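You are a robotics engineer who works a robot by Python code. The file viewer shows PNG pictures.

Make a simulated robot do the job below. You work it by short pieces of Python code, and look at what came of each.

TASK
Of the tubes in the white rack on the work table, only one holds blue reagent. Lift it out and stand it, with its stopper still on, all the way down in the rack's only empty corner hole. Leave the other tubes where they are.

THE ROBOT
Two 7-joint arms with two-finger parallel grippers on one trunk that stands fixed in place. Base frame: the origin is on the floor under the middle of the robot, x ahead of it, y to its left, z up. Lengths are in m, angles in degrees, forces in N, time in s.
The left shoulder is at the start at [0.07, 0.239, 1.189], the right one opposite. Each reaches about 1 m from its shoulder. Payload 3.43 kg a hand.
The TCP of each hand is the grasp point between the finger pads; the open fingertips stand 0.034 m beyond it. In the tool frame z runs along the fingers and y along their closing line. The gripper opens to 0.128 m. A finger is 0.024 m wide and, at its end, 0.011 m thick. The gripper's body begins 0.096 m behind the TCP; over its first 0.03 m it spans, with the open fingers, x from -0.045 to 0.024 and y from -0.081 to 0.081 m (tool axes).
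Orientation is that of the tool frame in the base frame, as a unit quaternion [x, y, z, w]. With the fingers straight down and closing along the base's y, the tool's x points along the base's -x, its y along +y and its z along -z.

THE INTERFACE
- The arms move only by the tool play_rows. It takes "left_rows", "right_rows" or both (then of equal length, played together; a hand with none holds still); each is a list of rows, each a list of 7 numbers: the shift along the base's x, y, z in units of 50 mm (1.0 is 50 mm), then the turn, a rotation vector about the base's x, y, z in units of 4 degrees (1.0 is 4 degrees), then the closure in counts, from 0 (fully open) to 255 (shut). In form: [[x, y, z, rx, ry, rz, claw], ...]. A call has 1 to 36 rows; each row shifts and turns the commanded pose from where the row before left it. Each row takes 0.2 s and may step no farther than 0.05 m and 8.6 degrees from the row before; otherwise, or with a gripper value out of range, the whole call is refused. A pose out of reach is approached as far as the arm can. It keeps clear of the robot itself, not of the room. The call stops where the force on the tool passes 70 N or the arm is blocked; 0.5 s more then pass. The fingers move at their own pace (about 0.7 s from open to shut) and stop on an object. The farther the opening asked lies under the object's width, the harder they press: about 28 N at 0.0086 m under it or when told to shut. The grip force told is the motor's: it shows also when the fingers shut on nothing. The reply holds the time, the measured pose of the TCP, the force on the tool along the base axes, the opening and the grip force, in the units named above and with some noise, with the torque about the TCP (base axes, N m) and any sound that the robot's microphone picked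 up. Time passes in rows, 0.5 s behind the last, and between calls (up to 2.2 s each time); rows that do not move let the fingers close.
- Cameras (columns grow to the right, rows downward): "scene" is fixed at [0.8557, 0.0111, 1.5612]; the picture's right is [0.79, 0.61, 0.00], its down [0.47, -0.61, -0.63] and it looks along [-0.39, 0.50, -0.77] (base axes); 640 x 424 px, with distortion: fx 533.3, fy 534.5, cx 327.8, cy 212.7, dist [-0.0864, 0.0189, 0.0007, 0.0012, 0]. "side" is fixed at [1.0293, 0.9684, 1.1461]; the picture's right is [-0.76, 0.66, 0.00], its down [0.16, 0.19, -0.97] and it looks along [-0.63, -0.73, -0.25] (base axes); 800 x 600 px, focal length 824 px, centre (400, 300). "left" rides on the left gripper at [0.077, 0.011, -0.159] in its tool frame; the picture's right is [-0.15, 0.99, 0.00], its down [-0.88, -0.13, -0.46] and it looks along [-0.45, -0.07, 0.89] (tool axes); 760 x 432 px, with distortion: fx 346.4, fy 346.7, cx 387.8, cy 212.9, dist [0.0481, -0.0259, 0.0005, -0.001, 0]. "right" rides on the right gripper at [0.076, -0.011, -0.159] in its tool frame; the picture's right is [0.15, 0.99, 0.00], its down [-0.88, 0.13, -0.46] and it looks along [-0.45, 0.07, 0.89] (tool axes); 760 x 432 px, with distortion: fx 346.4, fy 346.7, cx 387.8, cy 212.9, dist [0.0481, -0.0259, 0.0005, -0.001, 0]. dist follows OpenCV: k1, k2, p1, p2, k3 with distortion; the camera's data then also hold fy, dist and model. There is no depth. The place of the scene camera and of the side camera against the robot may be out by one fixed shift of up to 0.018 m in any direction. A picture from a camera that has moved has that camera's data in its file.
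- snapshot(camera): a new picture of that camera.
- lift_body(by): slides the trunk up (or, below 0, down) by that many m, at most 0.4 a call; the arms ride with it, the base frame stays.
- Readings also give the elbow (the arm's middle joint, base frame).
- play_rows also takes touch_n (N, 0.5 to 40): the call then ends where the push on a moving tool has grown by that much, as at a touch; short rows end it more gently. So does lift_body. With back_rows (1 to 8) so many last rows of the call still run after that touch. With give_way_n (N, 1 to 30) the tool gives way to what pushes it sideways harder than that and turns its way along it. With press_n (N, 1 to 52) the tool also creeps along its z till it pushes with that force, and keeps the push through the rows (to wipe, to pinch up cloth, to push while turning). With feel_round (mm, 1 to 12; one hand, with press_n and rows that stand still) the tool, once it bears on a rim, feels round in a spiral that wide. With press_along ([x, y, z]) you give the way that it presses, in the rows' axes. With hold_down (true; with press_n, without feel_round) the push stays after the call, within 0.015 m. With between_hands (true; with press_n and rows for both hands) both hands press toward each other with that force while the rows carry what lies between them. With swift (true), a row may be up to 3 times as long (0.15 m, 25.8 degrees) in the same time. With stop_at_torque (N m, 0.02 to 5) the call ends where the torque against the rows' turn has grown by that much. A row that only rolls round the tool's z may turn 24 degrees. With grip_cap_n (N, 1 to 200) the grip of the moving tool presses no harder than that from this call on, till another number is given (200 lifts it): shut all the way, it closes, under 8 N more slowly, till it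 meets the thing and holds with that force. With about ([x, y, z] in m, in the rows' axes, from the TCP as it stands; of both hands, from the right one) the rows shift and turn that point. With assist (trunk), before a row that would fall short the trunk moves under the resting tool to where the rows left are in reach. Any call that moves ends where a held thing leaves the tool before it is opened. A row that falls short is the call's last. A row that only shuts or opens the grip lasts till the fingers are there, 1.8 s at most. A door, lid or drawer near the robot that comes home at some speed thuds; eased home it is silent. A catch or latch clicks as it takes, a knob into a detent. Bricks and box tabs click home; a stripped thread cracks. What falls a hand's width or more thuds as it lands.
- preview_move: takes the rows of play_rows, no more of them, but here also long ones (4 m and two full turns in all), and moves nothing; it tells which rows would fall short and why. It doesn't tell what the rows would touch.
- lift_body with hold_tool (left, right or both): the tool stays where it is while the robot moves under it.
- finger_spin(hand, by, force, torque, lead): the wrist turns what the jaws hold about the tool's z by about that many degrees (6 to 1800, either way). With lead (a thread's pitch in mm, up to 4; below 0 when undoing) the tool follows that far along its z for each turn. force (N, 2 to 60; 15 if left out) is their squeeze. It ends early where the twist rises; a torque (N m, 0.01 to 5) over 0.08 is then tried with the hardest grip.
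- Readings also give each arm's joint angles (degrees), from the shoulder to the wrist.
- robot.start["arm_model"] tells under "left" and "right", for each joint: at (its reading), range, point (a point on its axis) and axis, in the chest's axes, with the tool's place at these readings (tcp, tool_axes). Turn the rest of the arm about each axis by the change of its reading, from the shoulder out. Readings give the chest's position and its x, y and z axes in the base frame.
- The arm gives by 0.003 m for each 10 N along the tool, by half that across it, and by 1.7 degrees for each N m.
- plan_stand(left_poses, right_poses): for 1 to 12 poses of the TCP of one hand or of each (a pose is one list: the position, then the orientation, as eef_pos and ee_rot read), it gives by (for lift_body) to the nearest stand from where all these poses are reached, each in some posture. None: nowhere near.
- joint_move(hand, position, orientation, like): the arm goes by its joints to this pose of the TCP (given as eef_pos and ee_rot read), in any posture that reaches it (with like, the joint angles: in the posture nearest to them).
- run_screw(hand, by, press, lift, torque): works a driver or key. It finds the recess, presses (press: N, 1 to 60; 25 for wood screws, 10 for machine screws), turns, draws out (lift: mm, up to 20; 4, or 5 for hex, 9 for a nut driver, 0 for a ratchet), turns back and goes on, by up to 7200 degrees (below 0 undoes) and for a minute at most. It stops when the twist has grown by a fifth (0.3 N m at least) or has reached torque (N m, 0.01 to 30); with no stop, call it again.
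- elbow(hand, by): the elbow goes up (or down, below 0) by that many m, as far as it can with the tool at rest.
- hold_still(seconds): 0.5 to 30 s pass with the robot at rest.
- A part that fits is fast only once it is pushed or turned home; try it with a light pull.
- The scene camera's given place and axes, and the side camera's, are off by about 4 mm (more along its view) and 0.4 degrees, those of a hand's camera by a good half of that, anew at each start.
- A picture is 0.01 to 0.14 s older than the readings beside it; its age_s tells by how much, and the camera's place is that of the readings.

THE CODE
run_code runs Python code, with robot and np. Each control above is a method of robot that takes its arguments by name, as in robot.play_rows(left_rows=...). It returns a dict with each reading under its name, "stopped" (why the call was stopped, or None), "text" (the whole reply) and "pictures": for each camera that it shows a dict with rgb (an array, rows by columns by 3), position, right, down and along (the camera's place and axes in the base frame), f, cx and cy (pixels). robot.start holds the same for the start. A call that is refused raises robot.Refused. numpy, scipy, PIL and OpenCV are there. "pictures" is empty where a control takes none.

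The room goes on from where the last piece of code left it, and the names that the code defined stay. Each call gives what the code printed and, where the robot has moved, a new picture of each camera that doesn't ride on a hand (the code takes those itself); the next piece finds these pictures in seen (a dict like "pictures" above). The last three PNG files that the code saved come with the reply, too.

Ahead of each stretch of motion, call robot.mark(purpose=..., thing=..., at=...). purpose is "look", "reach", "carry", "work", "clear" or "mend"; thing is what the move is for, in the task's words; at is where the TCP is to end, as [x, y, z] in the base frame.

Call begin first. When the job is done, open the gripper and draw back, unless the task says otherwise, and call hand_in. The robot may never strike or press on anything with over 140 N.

Request:
begin()

```text
The code runs in /workdir/runs/start0.
time: 0.0
left_eef_pos: [0.4285, 0.5615, 1.0398]
left_ee_rot: [-0.001, 1.0, 0.0, -0.001]
left_force: [-0.9, -0.6, 0.1]
left_moment: [0.0, 0.03, -0.03]
left_opening: 0.1282
left_gripper_force: 0.1
left_joint angles: [31.7, 82.4, -10.7, 112.4, 91.9, -112.0, 25.6]
left_elbow: [0.1306, 0.6639, 1.1507]
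right_eef_pos: [0.5955, 0.095, 1.0829]
right_ee_rot: [0.0, 1.0, -0.001, 0.0]
right_force: [-0.2, -0.6, 0.0]
right_moment: [0.01, 0.04, -0.03]
right_opening: 0.128
right_gripper_force: 0.0
right_joint angles: [108.4, 2.7, -96.2, 79.8, -71.1, 88.2, -104.1]
right_elbow: [0.48, -0.2278, 1.3219]
trunk travel left (down, up): [-0.669, 0.271]
chest position: [0.0042, 0.0029, 1.1885]
chest axes: [[1.0, 0.0004, -0.0035], [-0.0004, 1.0, -0.0024], [0.0035, 0.0024, 1.0]]
at 0 s; pictures: scene, side
```

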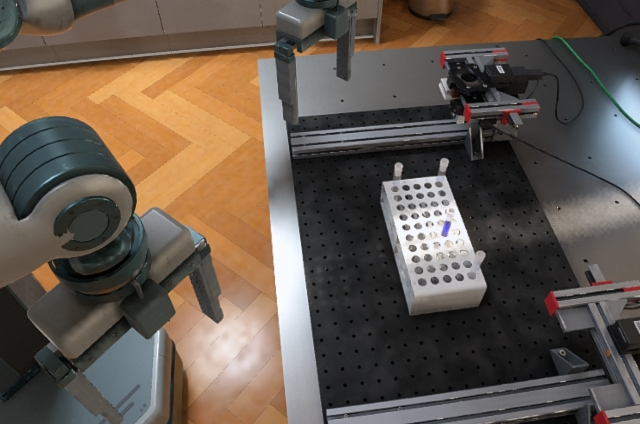

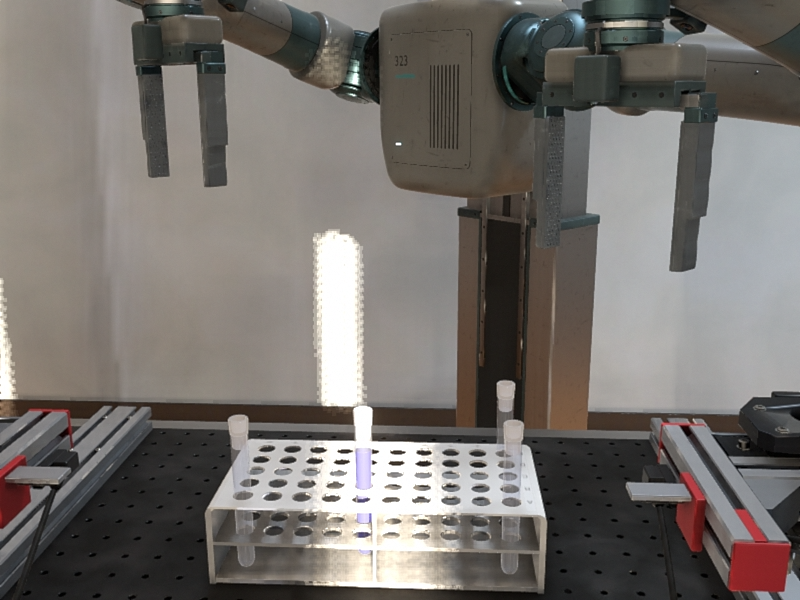

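```python
from PIL import Image
import cv2, json
print(robot.start.keys())
P = robot.start['pictures']
for k,v in P.items():
    print(k, {a:(b if a!='rgb' else b.shape) for a,b in v.items()})
def crop(pic, box, s, name):
    im = Image.fromarray(pic['rgb']).crop(box)
    im = im.resize((im.width*s, im.height*s), Image.BICUBIC); im.save(name)
crop(P['scene'], (360,140,520,330), 6, 'sc.png')
crop(P['side'], (190,360,570,600), 4, 'sd.png')
l = robot.snapshot(camera='left'); r = robot.snapshot(camera='right')
Image.fromarray(np.vstack([l['pictures']['left']['rgb'], r['pictures']['right']['rgb']])).save('hands.png')
print(robot.start['arm_model'])
```

```text
dict_keys(['stopped', 'text', 'time', 'left_eef_pos', 'left_ee_rot', 'left_force', 'left_moment', 'left_opening', 'left_gripper_force', 'left_joint angles', 'left_elbow', 'right_eef_pos', 'right_ee_rot', 'right_force', 'right_moment', 'right_opening', 'right_gripper_force', 'right_joint angles', 'right_elbow', 'trunk travel left (down, up)', 'chest position', 'chest axes', 'pictures', 'arm_model'])
scene {'position': array([0.8557, 0.0111, 1.5612]), 'right': array([0.7928, 0.6095, 0.    ]), 'down': array([ 0.4717, -0.6135, -0.6334]), 'along': array([-0.3861,  0.5021, -0.7738]), 'f': 533.3, 'cx': 327.8, 'cy': 212.7, 'fy': 534.5, 'dist': array([-0.0864,  0.0189,  0.0007,  0.0012,  0.    ]), 'model': 'radial', 'age_s': 0.022, 'rgb': (424, 640, 3)}
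right {'position': array([0.517 , 0.0841, 1.2406]), 'right': array([-1.474e-01,  9.891e-01, -4.000e-04]), 'down': array([0.8806, 0.1315, 0.4552]), 'along': array([ 0.4503,  0.0667, -0.8904]), 'f': 346.4, 'cx': 387.8, 'cy': 212.9, 'fy': 346.7, 'dist': array([ 0.0481, -0.0259,  0.0005, -0.001 ,  0.    ]), 'model': 'radial', 'age_s': 0.028, 'rgb': (432, 760, 3)}
left {'position': array([0.3537, 0.5729, 1.1996]), 'right': array([ 0.1459,  0.9893, -0.0011]), 'down': array([ 0.8816, -0.1296,  0.4538]), 'along': array([ 0.4489, -0.0672, -0.8911]), 'f': 346.4, 'cx': 387.8, 'cy': 212.9, 'fy': 346.7, 'dist': array([ 0.0481, -0.0259,  0.0005, -0.001 ,  0.    ]), 'model': 'radial', 'age_s': 0.047, 'rgb': (432, 760, 3)}
side {'position': array([1.0293, 0.9684, 1.1461]), 'right': array([-0.7554,  0.6553,  0.    ]), 'down': array([ 0.1631,  0.188 , -0.9685]), 'along': array([-0.6347, -0.7316, -0.2489]), 'f': 824.2, 'cx': 400.0, 'cy': 300.0, 'age_s': 0.021, 'rgb': (600, 800, 3)}
{'left': {'at': [31.72, 82.42, -10.73, 112.43, 91.93, -111.96, 25.61], 'range': [[-66.0, 170.0], [-23.0, 147.0], [-147.0, 147.0], [2.0, 144.0], [-164.0, 164.0], [-115.0, 115.0], [-172.0, 172.0]], 'point': [[0.0658, 0.1604, 0.001], [0.0658, 0.2366, 0.0012], [0.0747, 0.364, -0.0129], [0.1261, 0.6605, -0.0339], [0.2296, 0.6468, 0.0079], [0.4206, 0.5549, 0.0943], [0.421, 0.5551, 0.0393]], 'axis': [[0.0, -1.0, -0.0024], [0.8488, -0.0013, 0.5287], [-0.0697, -0.9915, 0.1095], [0.357, -0.1273, -0.9254], [-0.8345, 0.4018, -0.3772], [-0.4316, -0.902, -0.006], [-0.0057, -0.0039, 1.0]], 'slides': [False, False, False, False, False, False, False], 'tcp': [0.422, 0.5558, -0.1417], 'tool_axes': [[-1.0, -0.0007, -0.0057], [-0.0007, 1.0, 0.0039], [0.0057, 0.0039, -1.0]]}, 'right': {'at': [108.42, 2.68, -96.16, 79.83, -71.12, 88.15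, -104.12], 'range': [[-66.0, 170.0], [-23.0, 147.0], [-147.0, 147.0], [2.0, 144.0], [-164.0, 164.0], [-115.0, 115.0], [-172.0, 172.0]], 'point': [[0.0658, -0.1662, 0.0002], [0.0658, -0.2423, 0.0], [0.1875, -0.2484, 0.041], [0.4739, -0.2302, 0.1338], [0.5301, -0.1331, 0.1417], [0.586, 0.0888, 0.1355], [0.5864, 0.089, 0.0805]], 'axis': [[0.0, -1.0, -0.0024], [0.3193, 0.0023, -0.9476], [0.9466, -0.0475, 0.3188], [-0.3127, 0.1049, 0.944], [0.2441, 0.9694, -0.0268], [-0.9697, 0.2441, -0.0056], [0.0068, 0.0039, -1.0]], 'slides': [False, False, False, False, False, False, False], 'tcp': [0.5876, 0.0897, -0.1004], 'tool_axes': [[-1.0, 0.0002, -0.0068], [0.0002, 1.0, 0.0039], [0.0068, 0.0039, -1.0]]}}
at 0 s; pictures: sc.png, sd.png, hands.png
```

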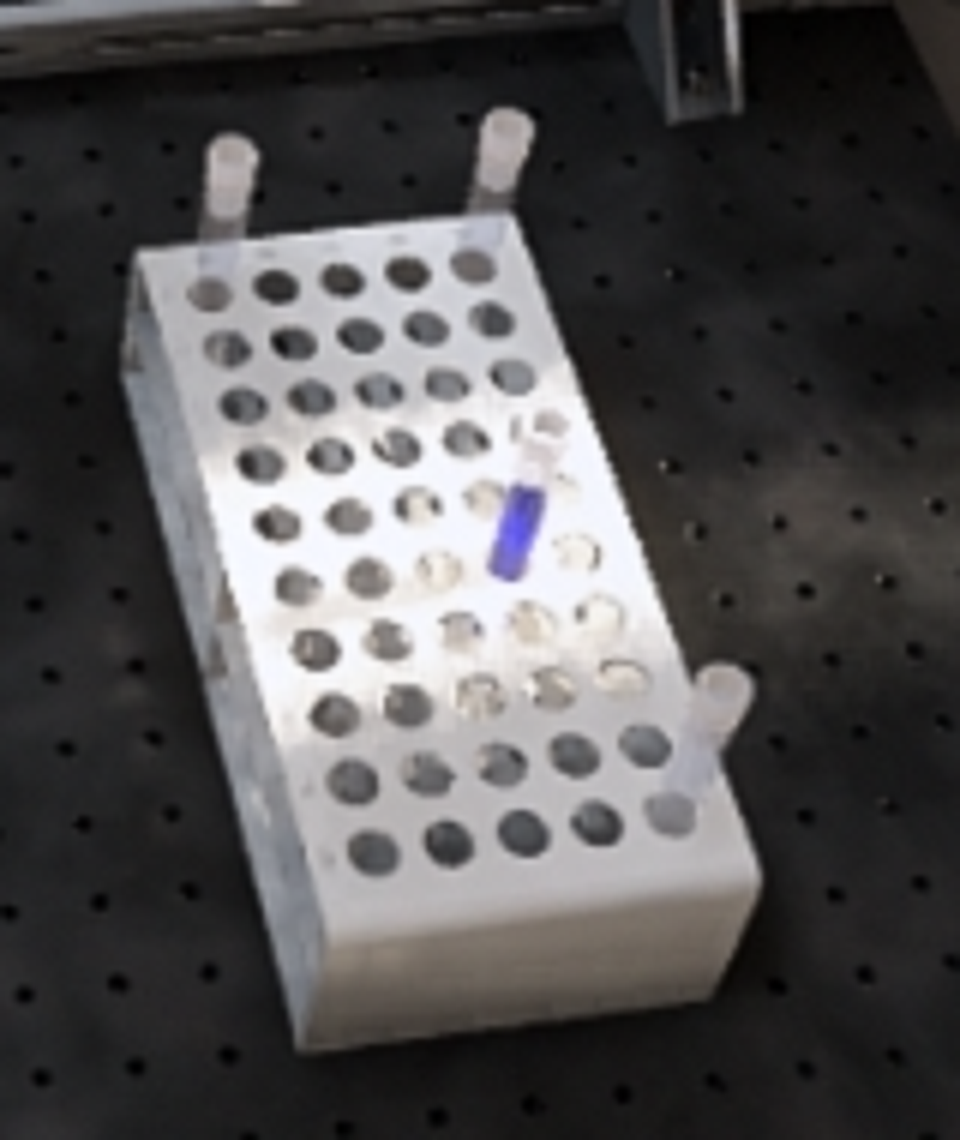

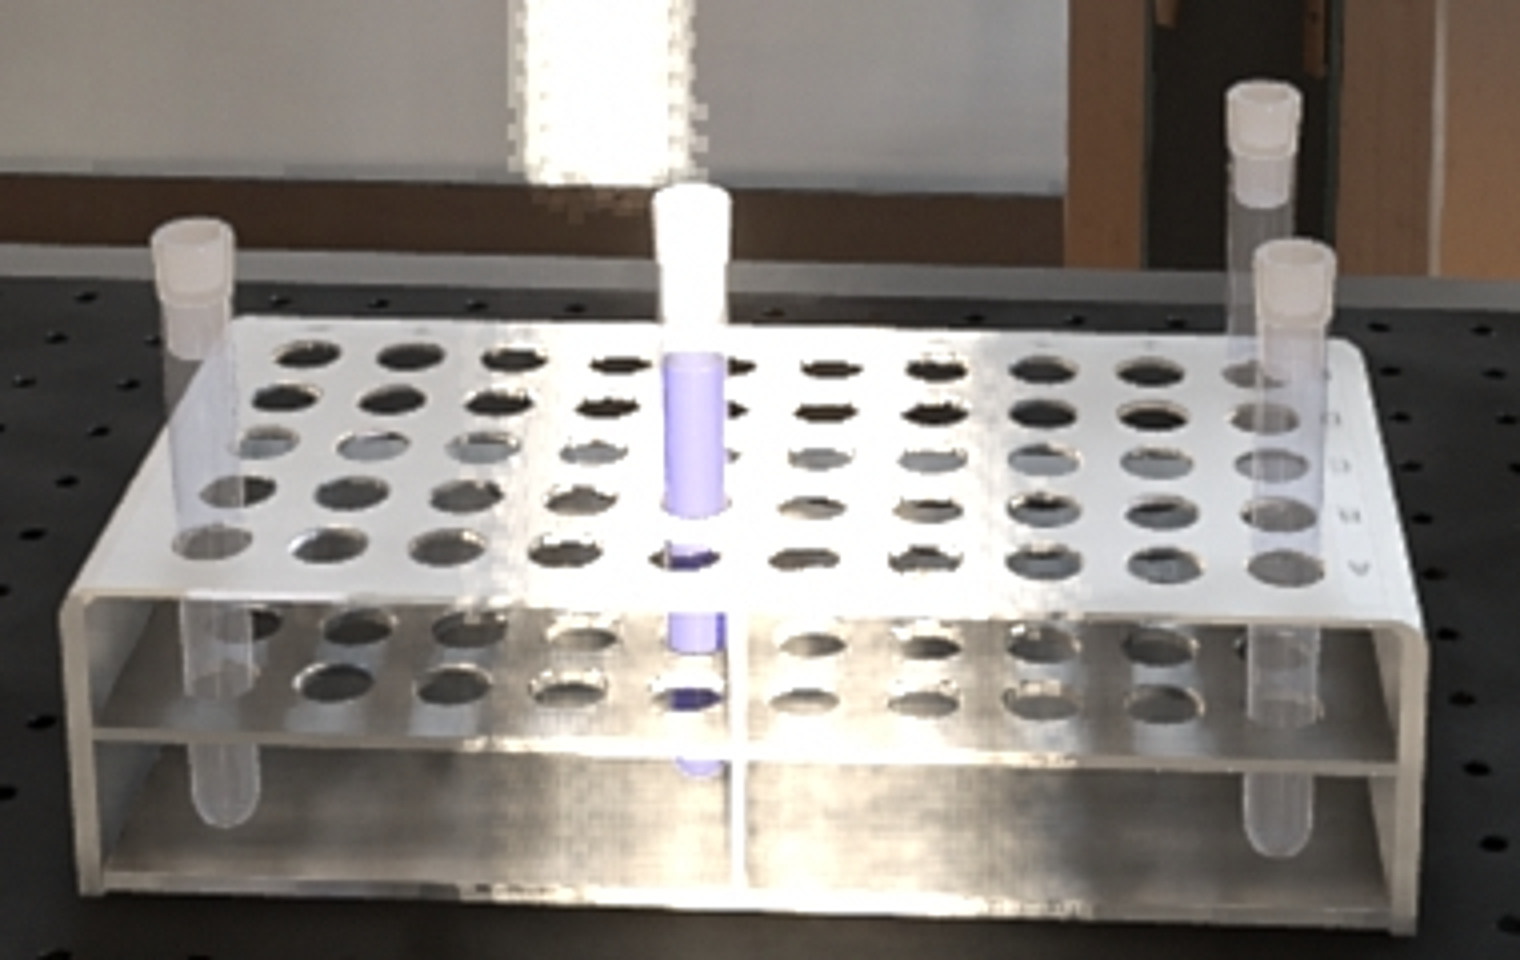

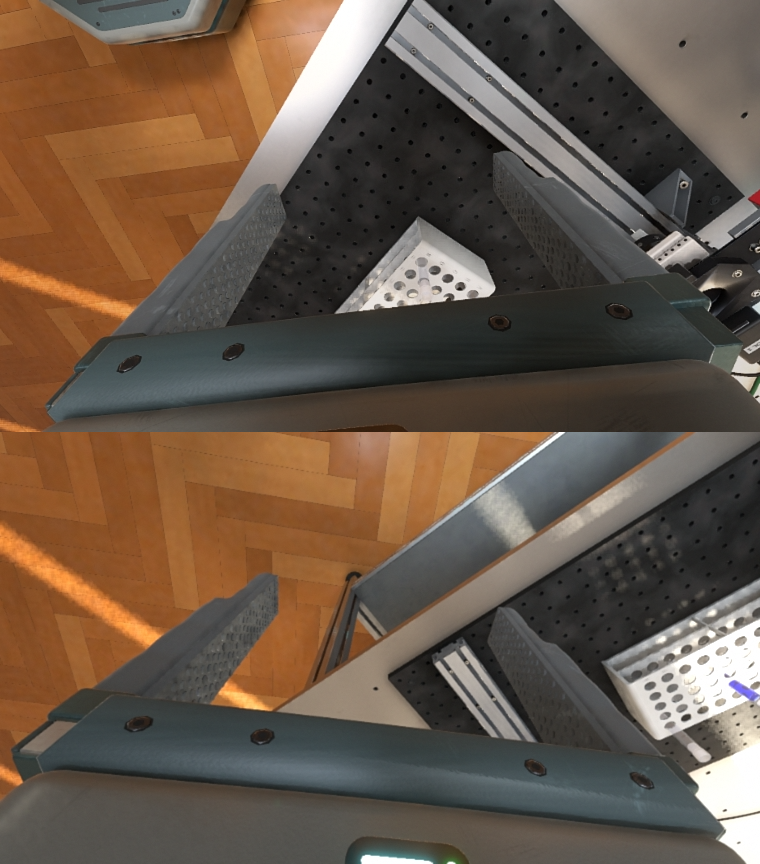

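```python
from scipy.optimize import least_squares
from scipy.spatial.transform import Rotation as R
def proj(pic, X):
    X=np.atleast_2d(X).astype(float)
    d=X-pic['position']
    x=d@pic['right']/(d@pic['along']); y=d@pic['down']/(d@pic['along'])
    if 'dist' in pic:
        k1,k2,p1,p2,k3=pic['dist']; r2=x*x+y*y; s=1+k1*r2+k2*r2*r2+k3*r2**3
        x,y = x*s+2*p1*x*y+p2*(r2+2*x*x), y*s+p1*(r2+2*y*y)+2*p2*x*y
    return np.c_[pic['cx']+pic['f']*x, pic['cy']+pic.get('fy',pic['f'])*y]
def ray(pic,uv):
    K=np.array([[pic['f'],0,pic['cx']],[0,pic.get('fy',pic['f']),pic['cy']],[0,0,1]])
    p=cv2.undistortPoints(np.array([[uv]],float),K,np.array(pic.get('dist',np.zeros(5)),float))[0,0]
    d=pic['along']+p[0]*pic['right']+p[1]*pic['down']; return d/np.linalg.norm(d)
def tri(obs):
    A=np.zeros((3,3));b=np.zeros(3)
    for pic,uv in obs:
        d=ray(pic,uv);M=np.eye(3)-np.outer(d,d);A+=M;b+=M@pic['position']
    X=np.linalg.solve(A,b)
    return X,[np.linalg.norm(np.cross(X-pic['position'],ray(pic,uv))) for pic,uv in obs]
sc=lambda u,v:(360+(u+.5)/6-.5,140+(v+.5)/6-.5)
sd=lambda u,v:(190+(u+.5)/4-.5,360+(v+.5)/4-.5)
S={(0,0):(210,294),(0,1):(276,287),(0,2):(341,280),(0,3):(407,273),(0,4):(473,266),(1,0):(227,348),(1,4):(492,320),(2,0):(243,405),(2,4):(513,376),(3,0):(260,464),(4,0):(277,524),(5,0):(297,586),(6,0):(315,650),(7,0):(334,715),(8,0):(353,781),(9,0):(373,852),(9,1):(448,843),(9,2):(523,833),(9,3):(597,823),(9,4):(670,814),(8,4):(645,745),(8,2):(502,764)}
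D={(9,0):(307,354),(8,0):(411,356),(7,0):(514,358),(2,0):(1043,370),(1,0):(1150,372),(0,0):(1258,375),(9,1):(286,397),(9,3):(238,491),(9,4):(212,542),(8,4):(329,545),(7,4):(447,548),(2,4):(1044,562),(1,4):(1164,565),(0,4):(1286,568),(0,3):(1279,514),(0,2):(1271,464),(1,2):(1157,462),(8,3):(352,493)}
S={k:sc(*v) for k,v in S.items()}; D={k:sd(*v) for k,v in D.items()}
for k in S:
    if k in D: print(k, tri([(P['scene'],S[k]),(P['side'],D[k])]))
def grid(p,ij):
    ij=np.atleast_2d(ij)
    a=p[3]; u=np.array([np.cos(a),np.sin(a),0]); v=np.array([-np.sin(a),np.cos(a),0])
    return p[:3]+ij[:,:1]*p[4]*u+ij[:,1:2]*p[5]*v
def res(p):
    return np.r_[(proj(P['scene'],grid(p,list(S)))-np.array(list(S.values()))).ravel(),(proj(P['side'],grid(p,list(D)))-np.array(list(D.values()))).ravel()]
f=least_squares(res,[.55,.55,.85,-.7,.02,.02]); print(f.x,np.degrees(f.x[3]),np.abs(f.fun).max(),f.fun.std()); p0=f.x
print(grid(p0,[(5,3),(9,0)]))
for a,b in [((232,150),(1264,92)),((507,126),(1295,252)),((723,683),(193,231)),((547,424),(692,194))]:
    print(tri([(P['scene'],sc(*a)),(P['side'],sd(*b))]))
crop(r['pictures']['right'],(590,130,760,350),6,'r.png')
crop(l['pictures']['left'],(320,200,510,330),6,'l.png')
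```

```text
(0, 0) (array([0.57277439, 0.57112306, 0.86942629]), [np.float64(0.0031812202488434808), np.float64(0.0031812202488434387)])
(0, 2) (array([0.60010931, 0.59899268, 0.86960824]), [np.float64(0.0031341721184834008), np.float64(0.0031341721184831523)])
(0, 3) (array([0.6139319 , 0.61324399, 0.86960635]), [np.float64(0.0030762568726664863), np.float64(0.0030762568726664503)])
(0, 4) (array([0.62795746, 0.62745384, 0.86962196]), [np.float64(0.003146085300636532), np.float64(0.003146085300636819)])
(1, 0) (array([0.58808465, 0.55656609, 0.86962388]), [np.float64(0.003246182319323231), np.float64(0.0032461823193232105)])
(1, 4) (array([0.64293659, 0.61266072, 0.86945215]), [np.float64(0.003180588502394519), np.float64(0.0031805885023945967)])
(2, 0) (array([0.60306852, 0.54177291, 0.86935392]), [np.float64(0.0032071595817186613), np.float64(0.0032071595817187485)])
(2, 4) (array([0.65812235, 0.59815975, 0.86931139]), [np.float64(0.0029725769951815034), np.float64(0.002972576995181811)])
(7, 0) (array([0.67866353, 0.46838645, 0.86876433]), [np.float64(0.002878521813232101), np.float64(0.0028785218132319048)])
(8, 0) (array([0.693439  , 0.45398264, 0.86862485]), [np.float64(0.002935139538644038), np.float64(0.002935139538643699)])
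(9, 0) (array([0.70850942, 0.43914002, 0.86829108]), [np.float64(0.0027569315020589376), np.float64(0.002756931502058952)])
(9, 1) (array([0.72220622, 0.45324147, 0.86814609]), [np.float64(0.0026310963966060447), np.float64(0.0026310963966061775)])
(9, 3) (array([0.74978012, 0.48165436, 0.86820413]), [np.float64(0.0027196682590499973), np.float64(0.002719668259050071)])
(9, 4) (array([0.76345085, 0.49560094, 0.86815782]), [np.float64(0.002661421456613482), np.float64(0.002661421456613316)])
(8, 4) (array([0.74830637, 0.5102454 , 0.86834472]), [np.float64(0.0028694716084395927), np.float64(0.00286947160843942)])
[ 0.57424294  0.57007545  0.86811274 -0.77179665  0.02098238  0.01989581] -44.22069082906115 3.0587878375730497 1.256765732289419
[[0.69105644 0.5396829  0.86811274]
 [0.70957783 0.4383729  0.86811274]]
(array([0.57330588, 0.57083397, 0.92881951]), [np.float64(0.0034575895659594343), np.float64(0.0034575895659594287)])
(array([0.62826288, 0.62678413, 0.92835245]), [np.float64(0.0028877080501250357), np.float64(0.002887708050125021)])
(array([0.76396857, 0.49541448, 0.92723453]), [np.float64(0.0026060940260706988), np.float64(0.0026060940260705765)])
(array([0.68973102, 0.53971996, 0.92811594]), [np.float64(0.0024452007001817258), np.float64(0.002445200700181886)])
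at 0 s; pictures: r.png, l.png
```

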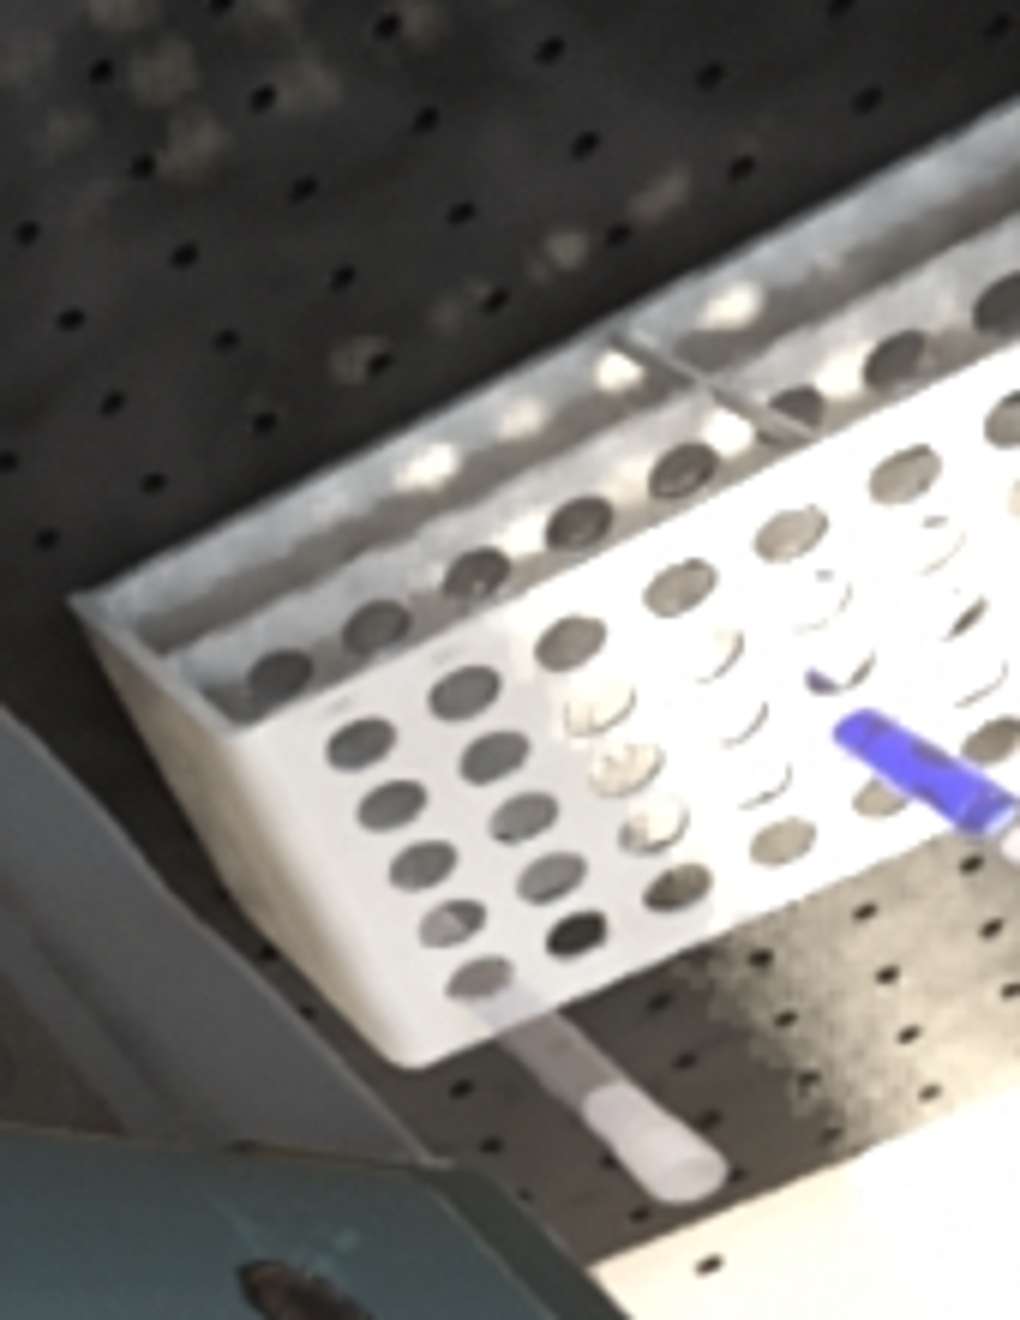

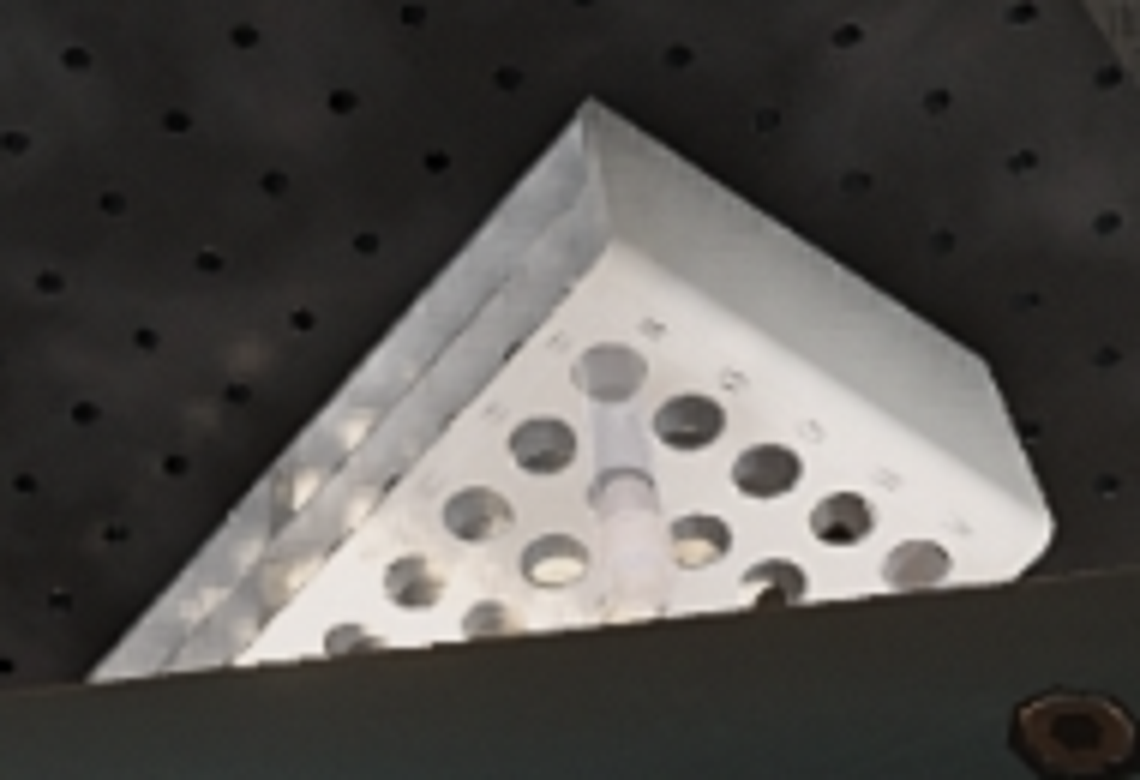

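```python
rr=lambda u,v:(590+(u+.5)/6-.5,130+(v+.5)/6-.5)
ll=lambda u,v:(320+(u+.5)/6-.5,200+(v+.5)/6-.5)
RR={(9,0):(361,744),(9,1):(392,805),(9,2):(423,864),(9,3):(452,923),(9,4):(480,978),(8,0):(465,693),(8,1):(494,756),(8,2):(523,817),(8,3):(551,877),(8,4):(577,933),(7,0):(571,642),(7,4):(678,887),(6,0):(681,587),(5,0):(791,532),(4,0):(905,474),(6,4):(783,841),(4,4):(993,741)}
LL={(0,0):(609,371),(0,1):(690,421),(0,2):(767,470),(0,3):(843,518),(0,4):(917,565),(1,0):(543,445),(2,0):(477,514),(3,0):(414,581),(2,1):(555,560),(1,2):(698,541)}
RR={k:rr(*v) for k,v in RR.items()}; LL={k:ll(*v) for k,v in LL.items()}
L0=l['pictures']['left']; R0=r['pictures']['right']
def pert(pic,e,shift=np.zeros(3)):
    # e in camera axes
    q=dict(pic); M=np.c_[pic['right'],pic['down'],pic['along']]
    q['position']=pic['position']+M@e[:3]+shift
    M2=M@R.from_rotvec(e[3:]).as_matrix()
    q['right'],q['down'],q['along']=M2.T
    return q
def cams(x):
    sh=x[30:33]
    return pert(P['scene'],x[6:12],sh),pert(P['side'],x[12:18],sh),pert(L0,x[18:24]),pert(R0,x[24:30])
sig=np.r_[[.003,.003,.005],[.005]*3,[.003,.003,.005],[.005]*3,[.002]*3,[.003]*3,[.002]*3,[.003]*3,[.008]*3]
def res2(x):
    out=[]
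    for c,O in zip(cams(x),(S,D,LL,RR)):
        out.append((proj(c,grid(x,list(O)))-np.array(list(O.values()))).ravel()/.35)
    return np.r_[np.concatenate(out),x[6:]/sig]
f=least_squares(res2,np.r_[p0,np.zeros(27)],x_scale=.01); x1=f.x
np.set_printoptions(precision=4,suppress=True,linewidth=150)
print(x1[:6],np.degrees(x1[3]));print(x1[6:30].reshape(4,6),x1[30:]);print(np.abs(f.fun).max(),f.fun.std())
print(np.sqrt(np.diag(np.linalg.inv(f.jac.T@f.jac)))[:6])
print(grid(x1,[(5,3),(9,0)]))
cs,cd,cl,cr=cams(x1)
for a,b in [((232,150),(1264,92)),((507,126),(1295,252)),((723,683),(193,231)),((547,424),(692,194))]:
    print(tri([(cs,sc(*a)),(cd,sd(*b))]))
def z_on(pic,uv,xy):
    d=ray(pic,uv);t=((xy[:2]-pic['position'][:2])@d[:2])/(d[:2]@d[:2]);X=pic['position']+t*d;return X
h=grid(x1,[(0,4)])[0]
for n,uv in [('top',(1295,252)),('capbot',(1293,315)),('mid',(1284,714)),('bottom',(1278,856))]:
    print(n,z_on(cd,sd(*uv),h))
h=grid(x1,[(5,3)])[0]
for n,uv in [('top',(692,194)),('capbot',(692,262)),('plug',(693,310)),('liq',(693,365)),('bottom',(700,777)),('l',(665,430)),('r',(724,430)),('cl',(654,200)),('cr',(731,200))]:
    print(n,z_on(cd,sd(*uv),h))
print((h-cd['position'])@cd['along']/824.2)
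crop(P['side'],(335,395,395,565),8,'b.png')
crop(P['side'],(480,370,540,590),6,'c.png')
```

```text
[ 0.5819  0.5772  0.8714 -0.7768  0.021   0.0195] -44.50806437758419
[[ 0.0017  0.0003  0.0049 -0.0049  0.0028  0.0007]
 [-0.0006 -0.0021  0.0004 -0.0023  0.0022  0.0055]
 [-0.0001 -0.0026 -0.0001  0.0023 -0.0003 -0.0009]
 [-0.0009  0.0021  0.     -0.0042 -0.0012  0.0008]] [0.0057 0.0061 0.0028]
1.406505013232705 0.39265496764875807
[0.0018 0.0019 0.0023 0.0023 0.0001 0.0001]
[[0.6977 0.5454 0.8714]
 [0.7165 0.4449 0.8714]]
(array([0.5821, 0.5772, 0.9304]), [np.float64(0.0002813149242889471), np.float64(0.0002813149242889674)])
(array([0.6368, 0.6326, 0.9301]), [np.float64(0.00026714600153051764), np.float64(0.0002671460015303144)])
(array([0.7714, 0.5003, 0.9303]), [np.float64(0.00012912018890885507), np.float64(0.0001291201889090717)])
(array([0.6977, 0.5452, 0.9305]), [np.float64(0.000538784085875647), np.float64(0.0005387840858759723)])
top [0.6367 0.6327 0.9303]
capbot [0.6367 0.6327 0.9188]
mid [0.6363 0.6332 0.8431]
bottom [0.6364 0.633  0.8149]
top [0.6974 0.5456 0.9309]
capbot [0.6976 0.5455 0.918 ]
plug [0.6976 0.5455 0.9088]
liq [0.6977 0.5454 0.8981]
bottom [0.6977 0.5454 0.8153]
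l [0.7018 0.5422 0.8856]
r [0.6935 0.5488 0.8853]
cl [0.7028 0.5415 0.9299]
cr [0.6921 0.55   0.9296]
0.0007243408003829072
at 0 s; pictures: b.png, c.png
```

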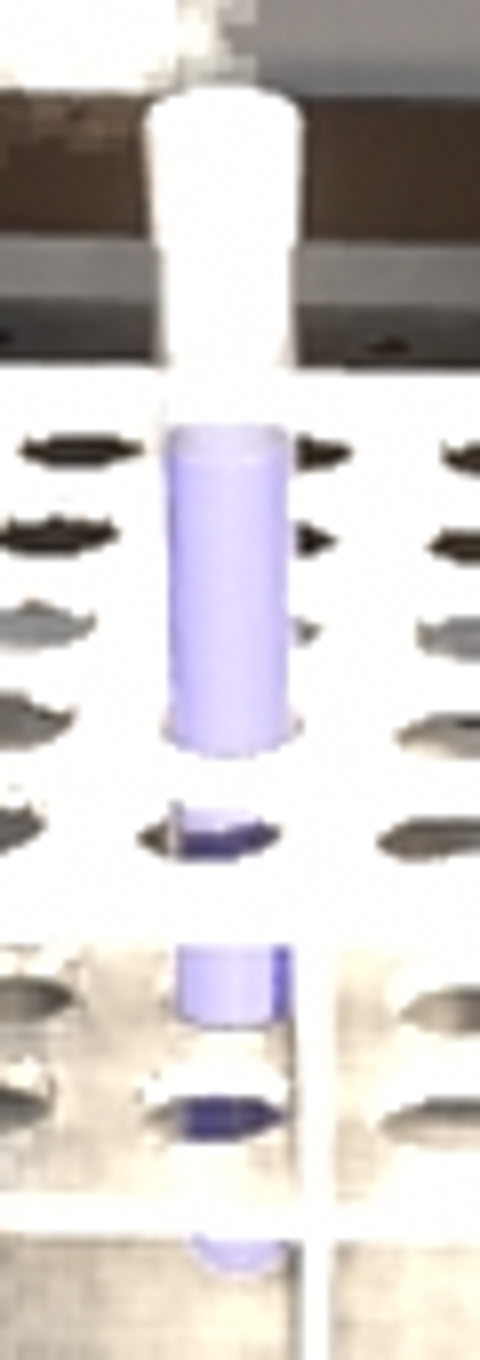

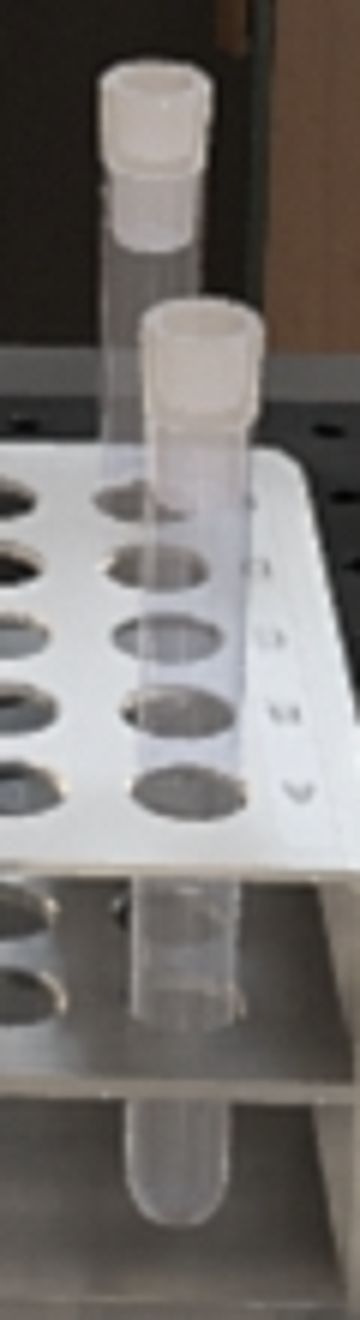

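```python
crop(P['side'],(510,0,740,290),4,'g.png')
az=x1[3]+np.pi/2; th=np.radians(52)
hv=np.array([np.cos(az),np.sin(az),0]); Z=np.array([0,0,1.])
zt=np.sin(th)*hv-np.cos(th)*Z; yt=np.cross(Z,hv); xt=np.cross(yt,zt)
Rg=R.from_matrix(np.c_[xt,yt,zt]); print(Rg.as_quat(),xt,yt,zt)
src=grid(x1,[(5,3)])[0]; dst=grid(x1,[(9,0)])[0]
G=np.r_[src[:2],.8955]-(.034-.013)*zt
pre=G-.045*zt
print(G,pre)
cur_p=np.array(robot.start['left_eef_pos']); cur_R=R.from_quat(robot.start['left_ee_rot'])
def ease(n): 
    t=np.arange(n+1)/n; return t*t*(3-2*t)
def bez(pts,s):
    pts=[np.array(p,float) for p in pts]
    while len(pts)>1: pts=[a*(1-s)+b*s for a,b in zip(pts,pts[1:])]
    return pts[0]
def mkrows(ps,Rs,cl):
    return [list(map(float,np.r_[(ps[i+1]-ps[i])/.05,np.degrees((Rs[i+1]*Rs[i].inv()).as_rotvec())/4,cl[i]])) for i in range(len(ps)-1)]
n=15; ss=ease(n)
ps=[bez([cur_p,pre-.13*zt+[0,0.02,0.0],pre],s) for s in ss]
rv=(Rg*cur_R.inv()).as_rotvec(); Rs=[R.from_rotvec(rv*s)*cur_R for s in ss]
cl_=[min(175,int(175*(i+1)/9)) for i in range(n)]
rows1=mkrows(ps,Rs,cl_)
print(np.array(rows1))
tops=grid(x1,[(0,0),(0,4),(9,4),(5,3)])+[0,0,.059]
for p,Rr,c in zip(ps[1:],Rs[1:],cl_):
    o=.064*(1-c/255)
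    pts=np.array([[x,sy*y,z] for x in(-.012,.012) for sy in(-1,1) for y in (o,o+.015) for z in np.linspace(-.096,.034,14)]+[[x,y,-.096] for x in(-.045,.024) for y in np.linspace(-.081,.081,9)]+[[.1,.011,-.14]])
    W=p+Rr.apply(pts); print([round(float(np.linalg.norm(W-t,axis=1).min()),3) for t in tops])
print(robot.preview_move(left_rows=rows1+[list(np.r_[(G-pre)/.05,0,0,0,175]),[0,0,1.5,0,0,0,175],list(np.r_[(dst-src)/.05,0,0,0,175]),[0,0,-1.5,0,0,0,175]])['text'])
```

```text
[-0.3475  0.8289  0.1695  0.4043] [-0.4316 -0.4391 -0.788 ] [-0.7132  0.701   0.    ] [ 0.5524  0.562  -0.6157]
[0.6861 0.5336 0.9084] [0.6612 0.5083 0.9361]
[[  0.0817  -0.0536  -0.0122   0.0659  -0.1569   0.1342  19.    ]
 [  0.2269  -0.1453  -0.0364   0.1856  -0.4414   0.3777  38.    ]
 [  0.3416  -0.2085  -0.0619   0.2868  -0.6821   0.5837  58.    ]
 [  0.4241  -0.2399  -0.09     0.3696  -0.8791   0.7523  77.    ]
 [  0.4748  -0.2402  -0.1204   0.434   -1.0323   0.8834  97.    ]
 [  0.4959  -0.2135  -0.1516   0.48    -1.1418   0.977  116.    ]
 [  0.4911  -0.1661  -0.1814   0.5076  -1.2074   1.0332 136.    ]
 [  0.4648  -0.1062  -0.207    0.5168  -1.2293   1.052  155.    ]
 [  0.4219  -0.0425  -0.2252   0.5076  -1.2074   1.0332 175.    ]
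 [  0.3674   0.0162  -0.233    0.48    -1.1418   0.977  175.    ]
 [  0.3058   0.0618  -0.2273   0.434   -1.0323   0.8834 175.    ]
 [  0.2407   0.088   -0.2061   0.3696  -0.8791   0.7523 175.    ]
 [  0.1742   0.0907  -0.1678   0.2868  -0.6821   0.5837 175.    ]
 [  0.1069   0.0691  -0.1123   0.1856  -0.4414   0.3777 175.    ]
 [  0.0369   0.0265  -0.0406   0.0659  -0.1569   0.1342 175.    ]]
[0.162, 0.207, 0.334, 0.267]
[0.15, 0.197, 0.32, 0.254]
[0.133, 0.183, 0.299, 0.234]
[0.113, 0.167, 0.273, 0.211]
[0.094, 0.151, 0.245, 0.186]
[0.077, 0.136, 0.216, 0.161]
[0.064, 0.124, 0.187, 0.136]
[0.057, 0.114, 0.16, 0.113]
[0.055, 0.107, 0.136, 0.091]
[0.056, 0.099, 0.113, 0.072]
[0.06, 0.092, 0.094, 0.056]
[0.065, 0.086, 0.079, 0.043]
[0.068, 0.082, 0.069, 0.033]
[0.069, 0.08, 0.063, 0.029]
[0.07, 0.079, 0.062, 0.027]
every row is in reach
at 0 s; pictures: scene, side, g.png
```

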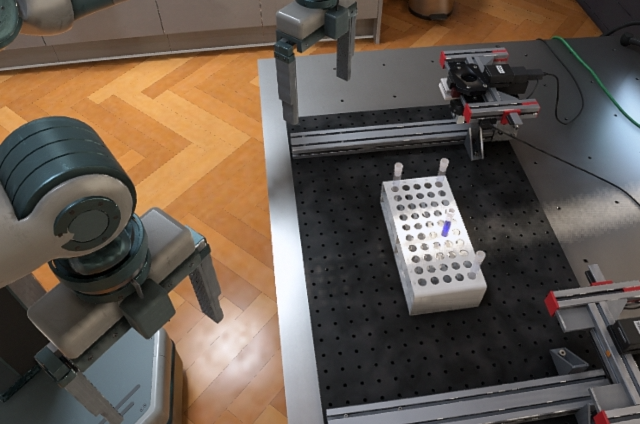

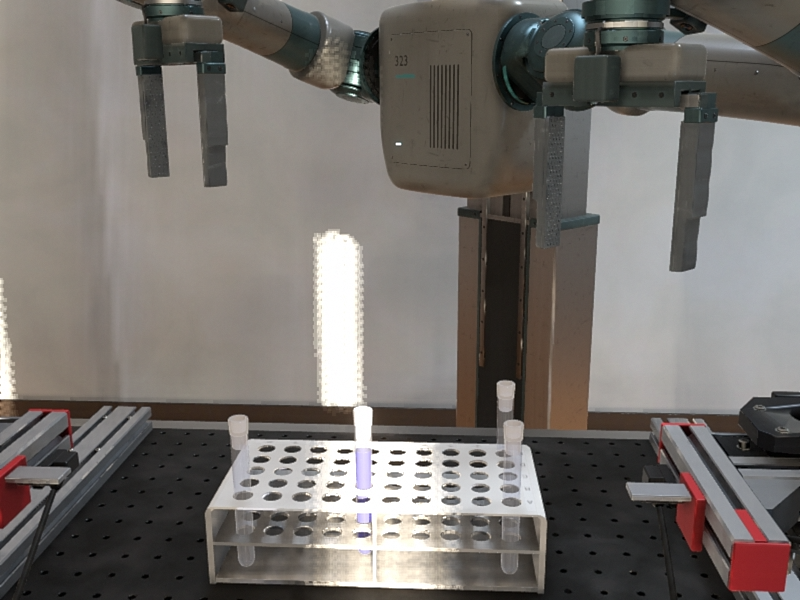

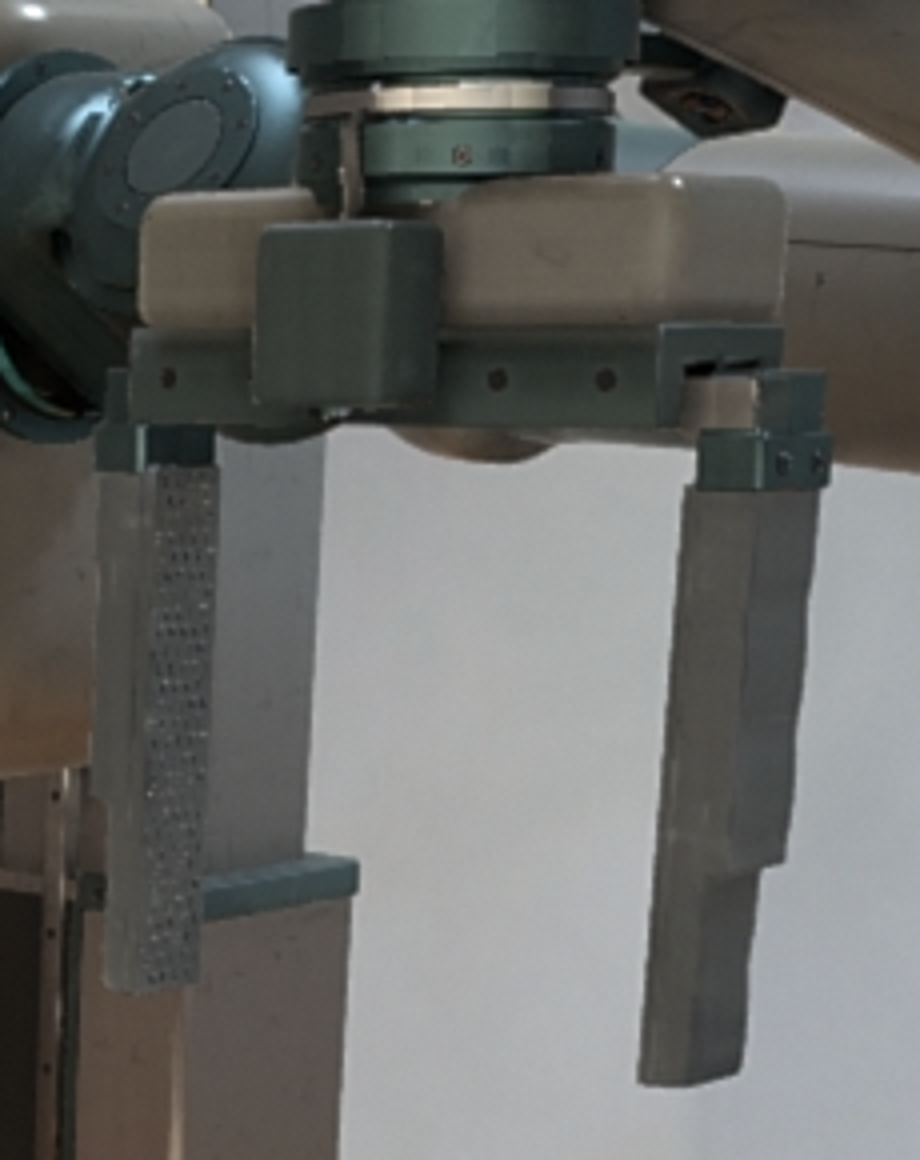

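```python
az=np.radians(37)
hv=np.array([np.cos(az),np.sin(az),0])
zt=np.sin(th)*hv-np.cos(th)*Z; yt=np.cross(Z,hv); xt=np.cross(yt,zt)
Rg=R.from_matrix(np.c_[xt,yt,zt])
G=np.r_[src[:2],.8955]-(.034-.013)*zt
pre=G-.04*zt
n=14; ss=ease(n)
ps=[bez([cur_p,pre-.13*zt+[0,0.02,0.0],pre],s) for s in ss]
rv=(Rg*cur_R.inv()).as_rotvec(); Rs=[R.from_rotvec(rv*s)*cur_R for s in ss]
cl_=[min(185,int(185*(i+1)/9)) for i in range(n)]
rows1=mkrows(ps,Rs,cl_)
m=[]
for p,Rr,c in zip(ps[1:]+[G],Rs[1:]+[Rg],cl_+[185]):
    o=.064*(1-c/255)
    pts=np.array([[x,sy*y,z] for x in(-.012,.012) for sy in(-1,1) for y in (o,o+.015) for z in np.linspace(-.096,.034,14)]+[[x,y,-.096] for x in(-.045,.024) for y in np.linspace(-.081,.081,9)]+[[.1,.011,-.14]])
    W=p+Rr.apply(pts); m.append([np.linalg.norm(W-t,axis=1).min() for t in tops[:3]])
print(np.min(m,axis=0))
pv=robot.preview_move(left_rows=rows1+[list(np.r_[(G-pre)/.05,0,0,0,175]),[0,0,1.5,0,0,0,175],list(np.r_[(dst-src)/.05,0,0,0,175]),[0,0,-1.5,0,0,0,175]])['text'];print(pv)
assert np.min(m)>.025 and 'every row' in pv
robot.mark(purpose='reach',thing='tube with blue reagent',at=[float(v) for v in G])
o1=robot.play_rows(left_rows=rows1); print(o1['text'])
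cmd=pre.copy()
s1=robot.snapshot(camera='left'); L1=s1['pictures']['left']; print(s1['text'])
crop(L1,(0,0,760,432),2,'l1.png')
```

```text
[0.0408 0.0762 0.059 ]
every row is in reach
time: 4.0
left_eef_pos: [0.6587, 0.5145, 0.934]
left_ee_rot: [-0.284, 0.852, 0.142, 0.415]
left_force: [0.2, -0.5, -0.7]
left_moment: [0.03, -0.02, -0.03]
left_opening: 0.0356
left_gripper_force: 0.0
left_joint angles: [36.7, 57.8, -35.7, 114.2, 18.0, -89.9, 70.6]
left_elbow: [0.2356, 0.5939, 1.0076]
right_eef_pos: [0.5951, 0.095, 1.083]
right_ee_rot: [0.0, 1.0, -0.001, -0.001]
right_force: [-0.4, -0.2, -0.7]
right_moment: [0.02, -0.05, 0.0]
right_opening: 0.128
right_gripper_force: 0.1
right_joint angles: [108.5, 2.6, -96.1, 79.8, -71.0, 88.3, -104.0]
right_elbow: [0.4779, -0.2277, 1.3211]
left joints allow a turn about the tool's z of: [270.0, -200.0]
trunk travel left (down, up): [-0.669, 0.271]
chest position: [0.0049, 0.0018, 1.1869]
chest axes: [[1.0, 0.0, -0.004], [0.0, 1.0, -0.002], [0.004, 0.002, 1.0]]
taken
at 4 s; pictures: scene, side, l1.png
```

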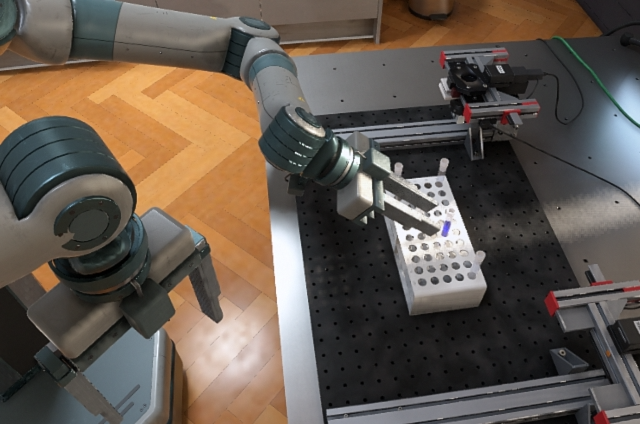

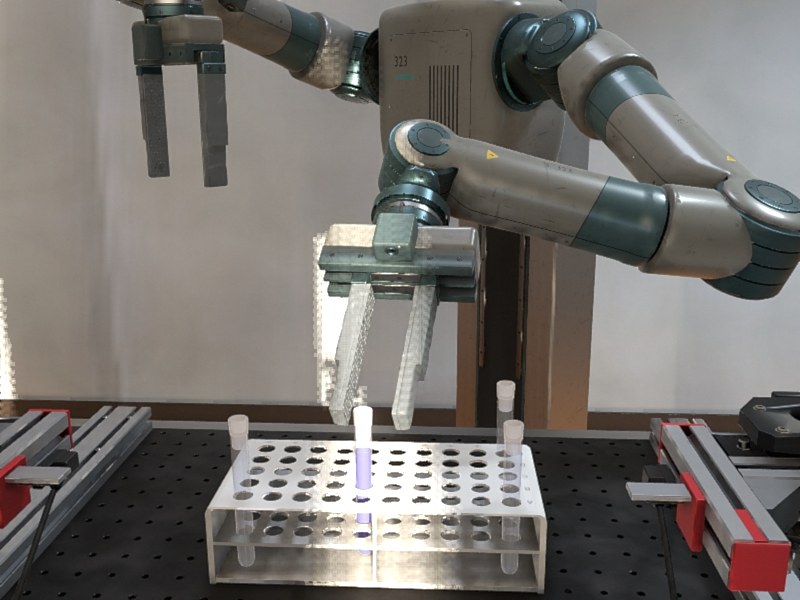

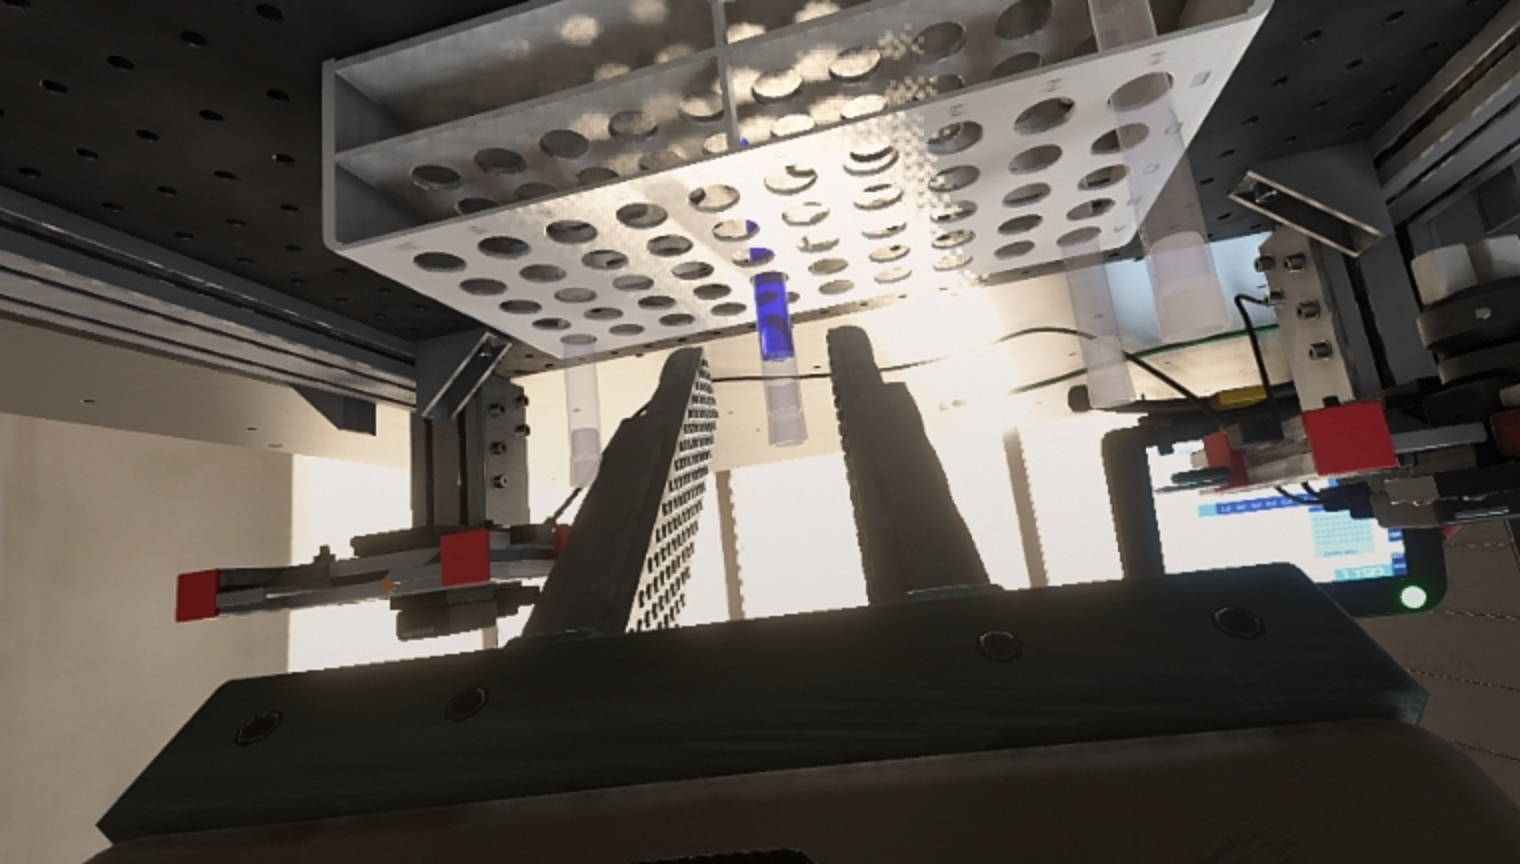

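```python
from PIL import ImageDraw
def fingers(o):
    p=np.array(o['left_eef_pos']);Rr=R.from_quat(o['left_ee_rot']);w=o['left_opening']/2
    return p+Rr.apply([[x,sy*y,.034] for sy in(-1,1) for x in(.012,-.012) for y in (w,w+.011)])
def over(pic,box,s,name,pts,rgb=None):
    im=Image.fromarray(pic['rgb'] if rgb is None else rgb).crop(box); im=im.resize((im.width*s,im.height*s),Image.BICUBIC); d=ImageDraw.Draw(im)
    for u,v in proj(pic,pts):
        x=(u+.5-box[0])*s-.5;y=(v+.5-box[1])*s-.5; d.ellipse((x-2,y-2,x+2,y+2),fill=(255,0,0))
    im.save(name)
allij=[(i,j) for i in range(10) for j in range(5)]
pts=np.r_[grid(x1,allij),fingers(o1),tops]
over(L1,(190,20,620,250),4,'a.png',pts)
over(L1,(320,120,450,240),8,'b.png',pts)
over(cd,(315,370,435,500),8,'c.png',pts,seen['side']['rgb'])
seen1=dict(seen)
```

```text
at 4 s; pictures: a.png, b.png, c.png
```

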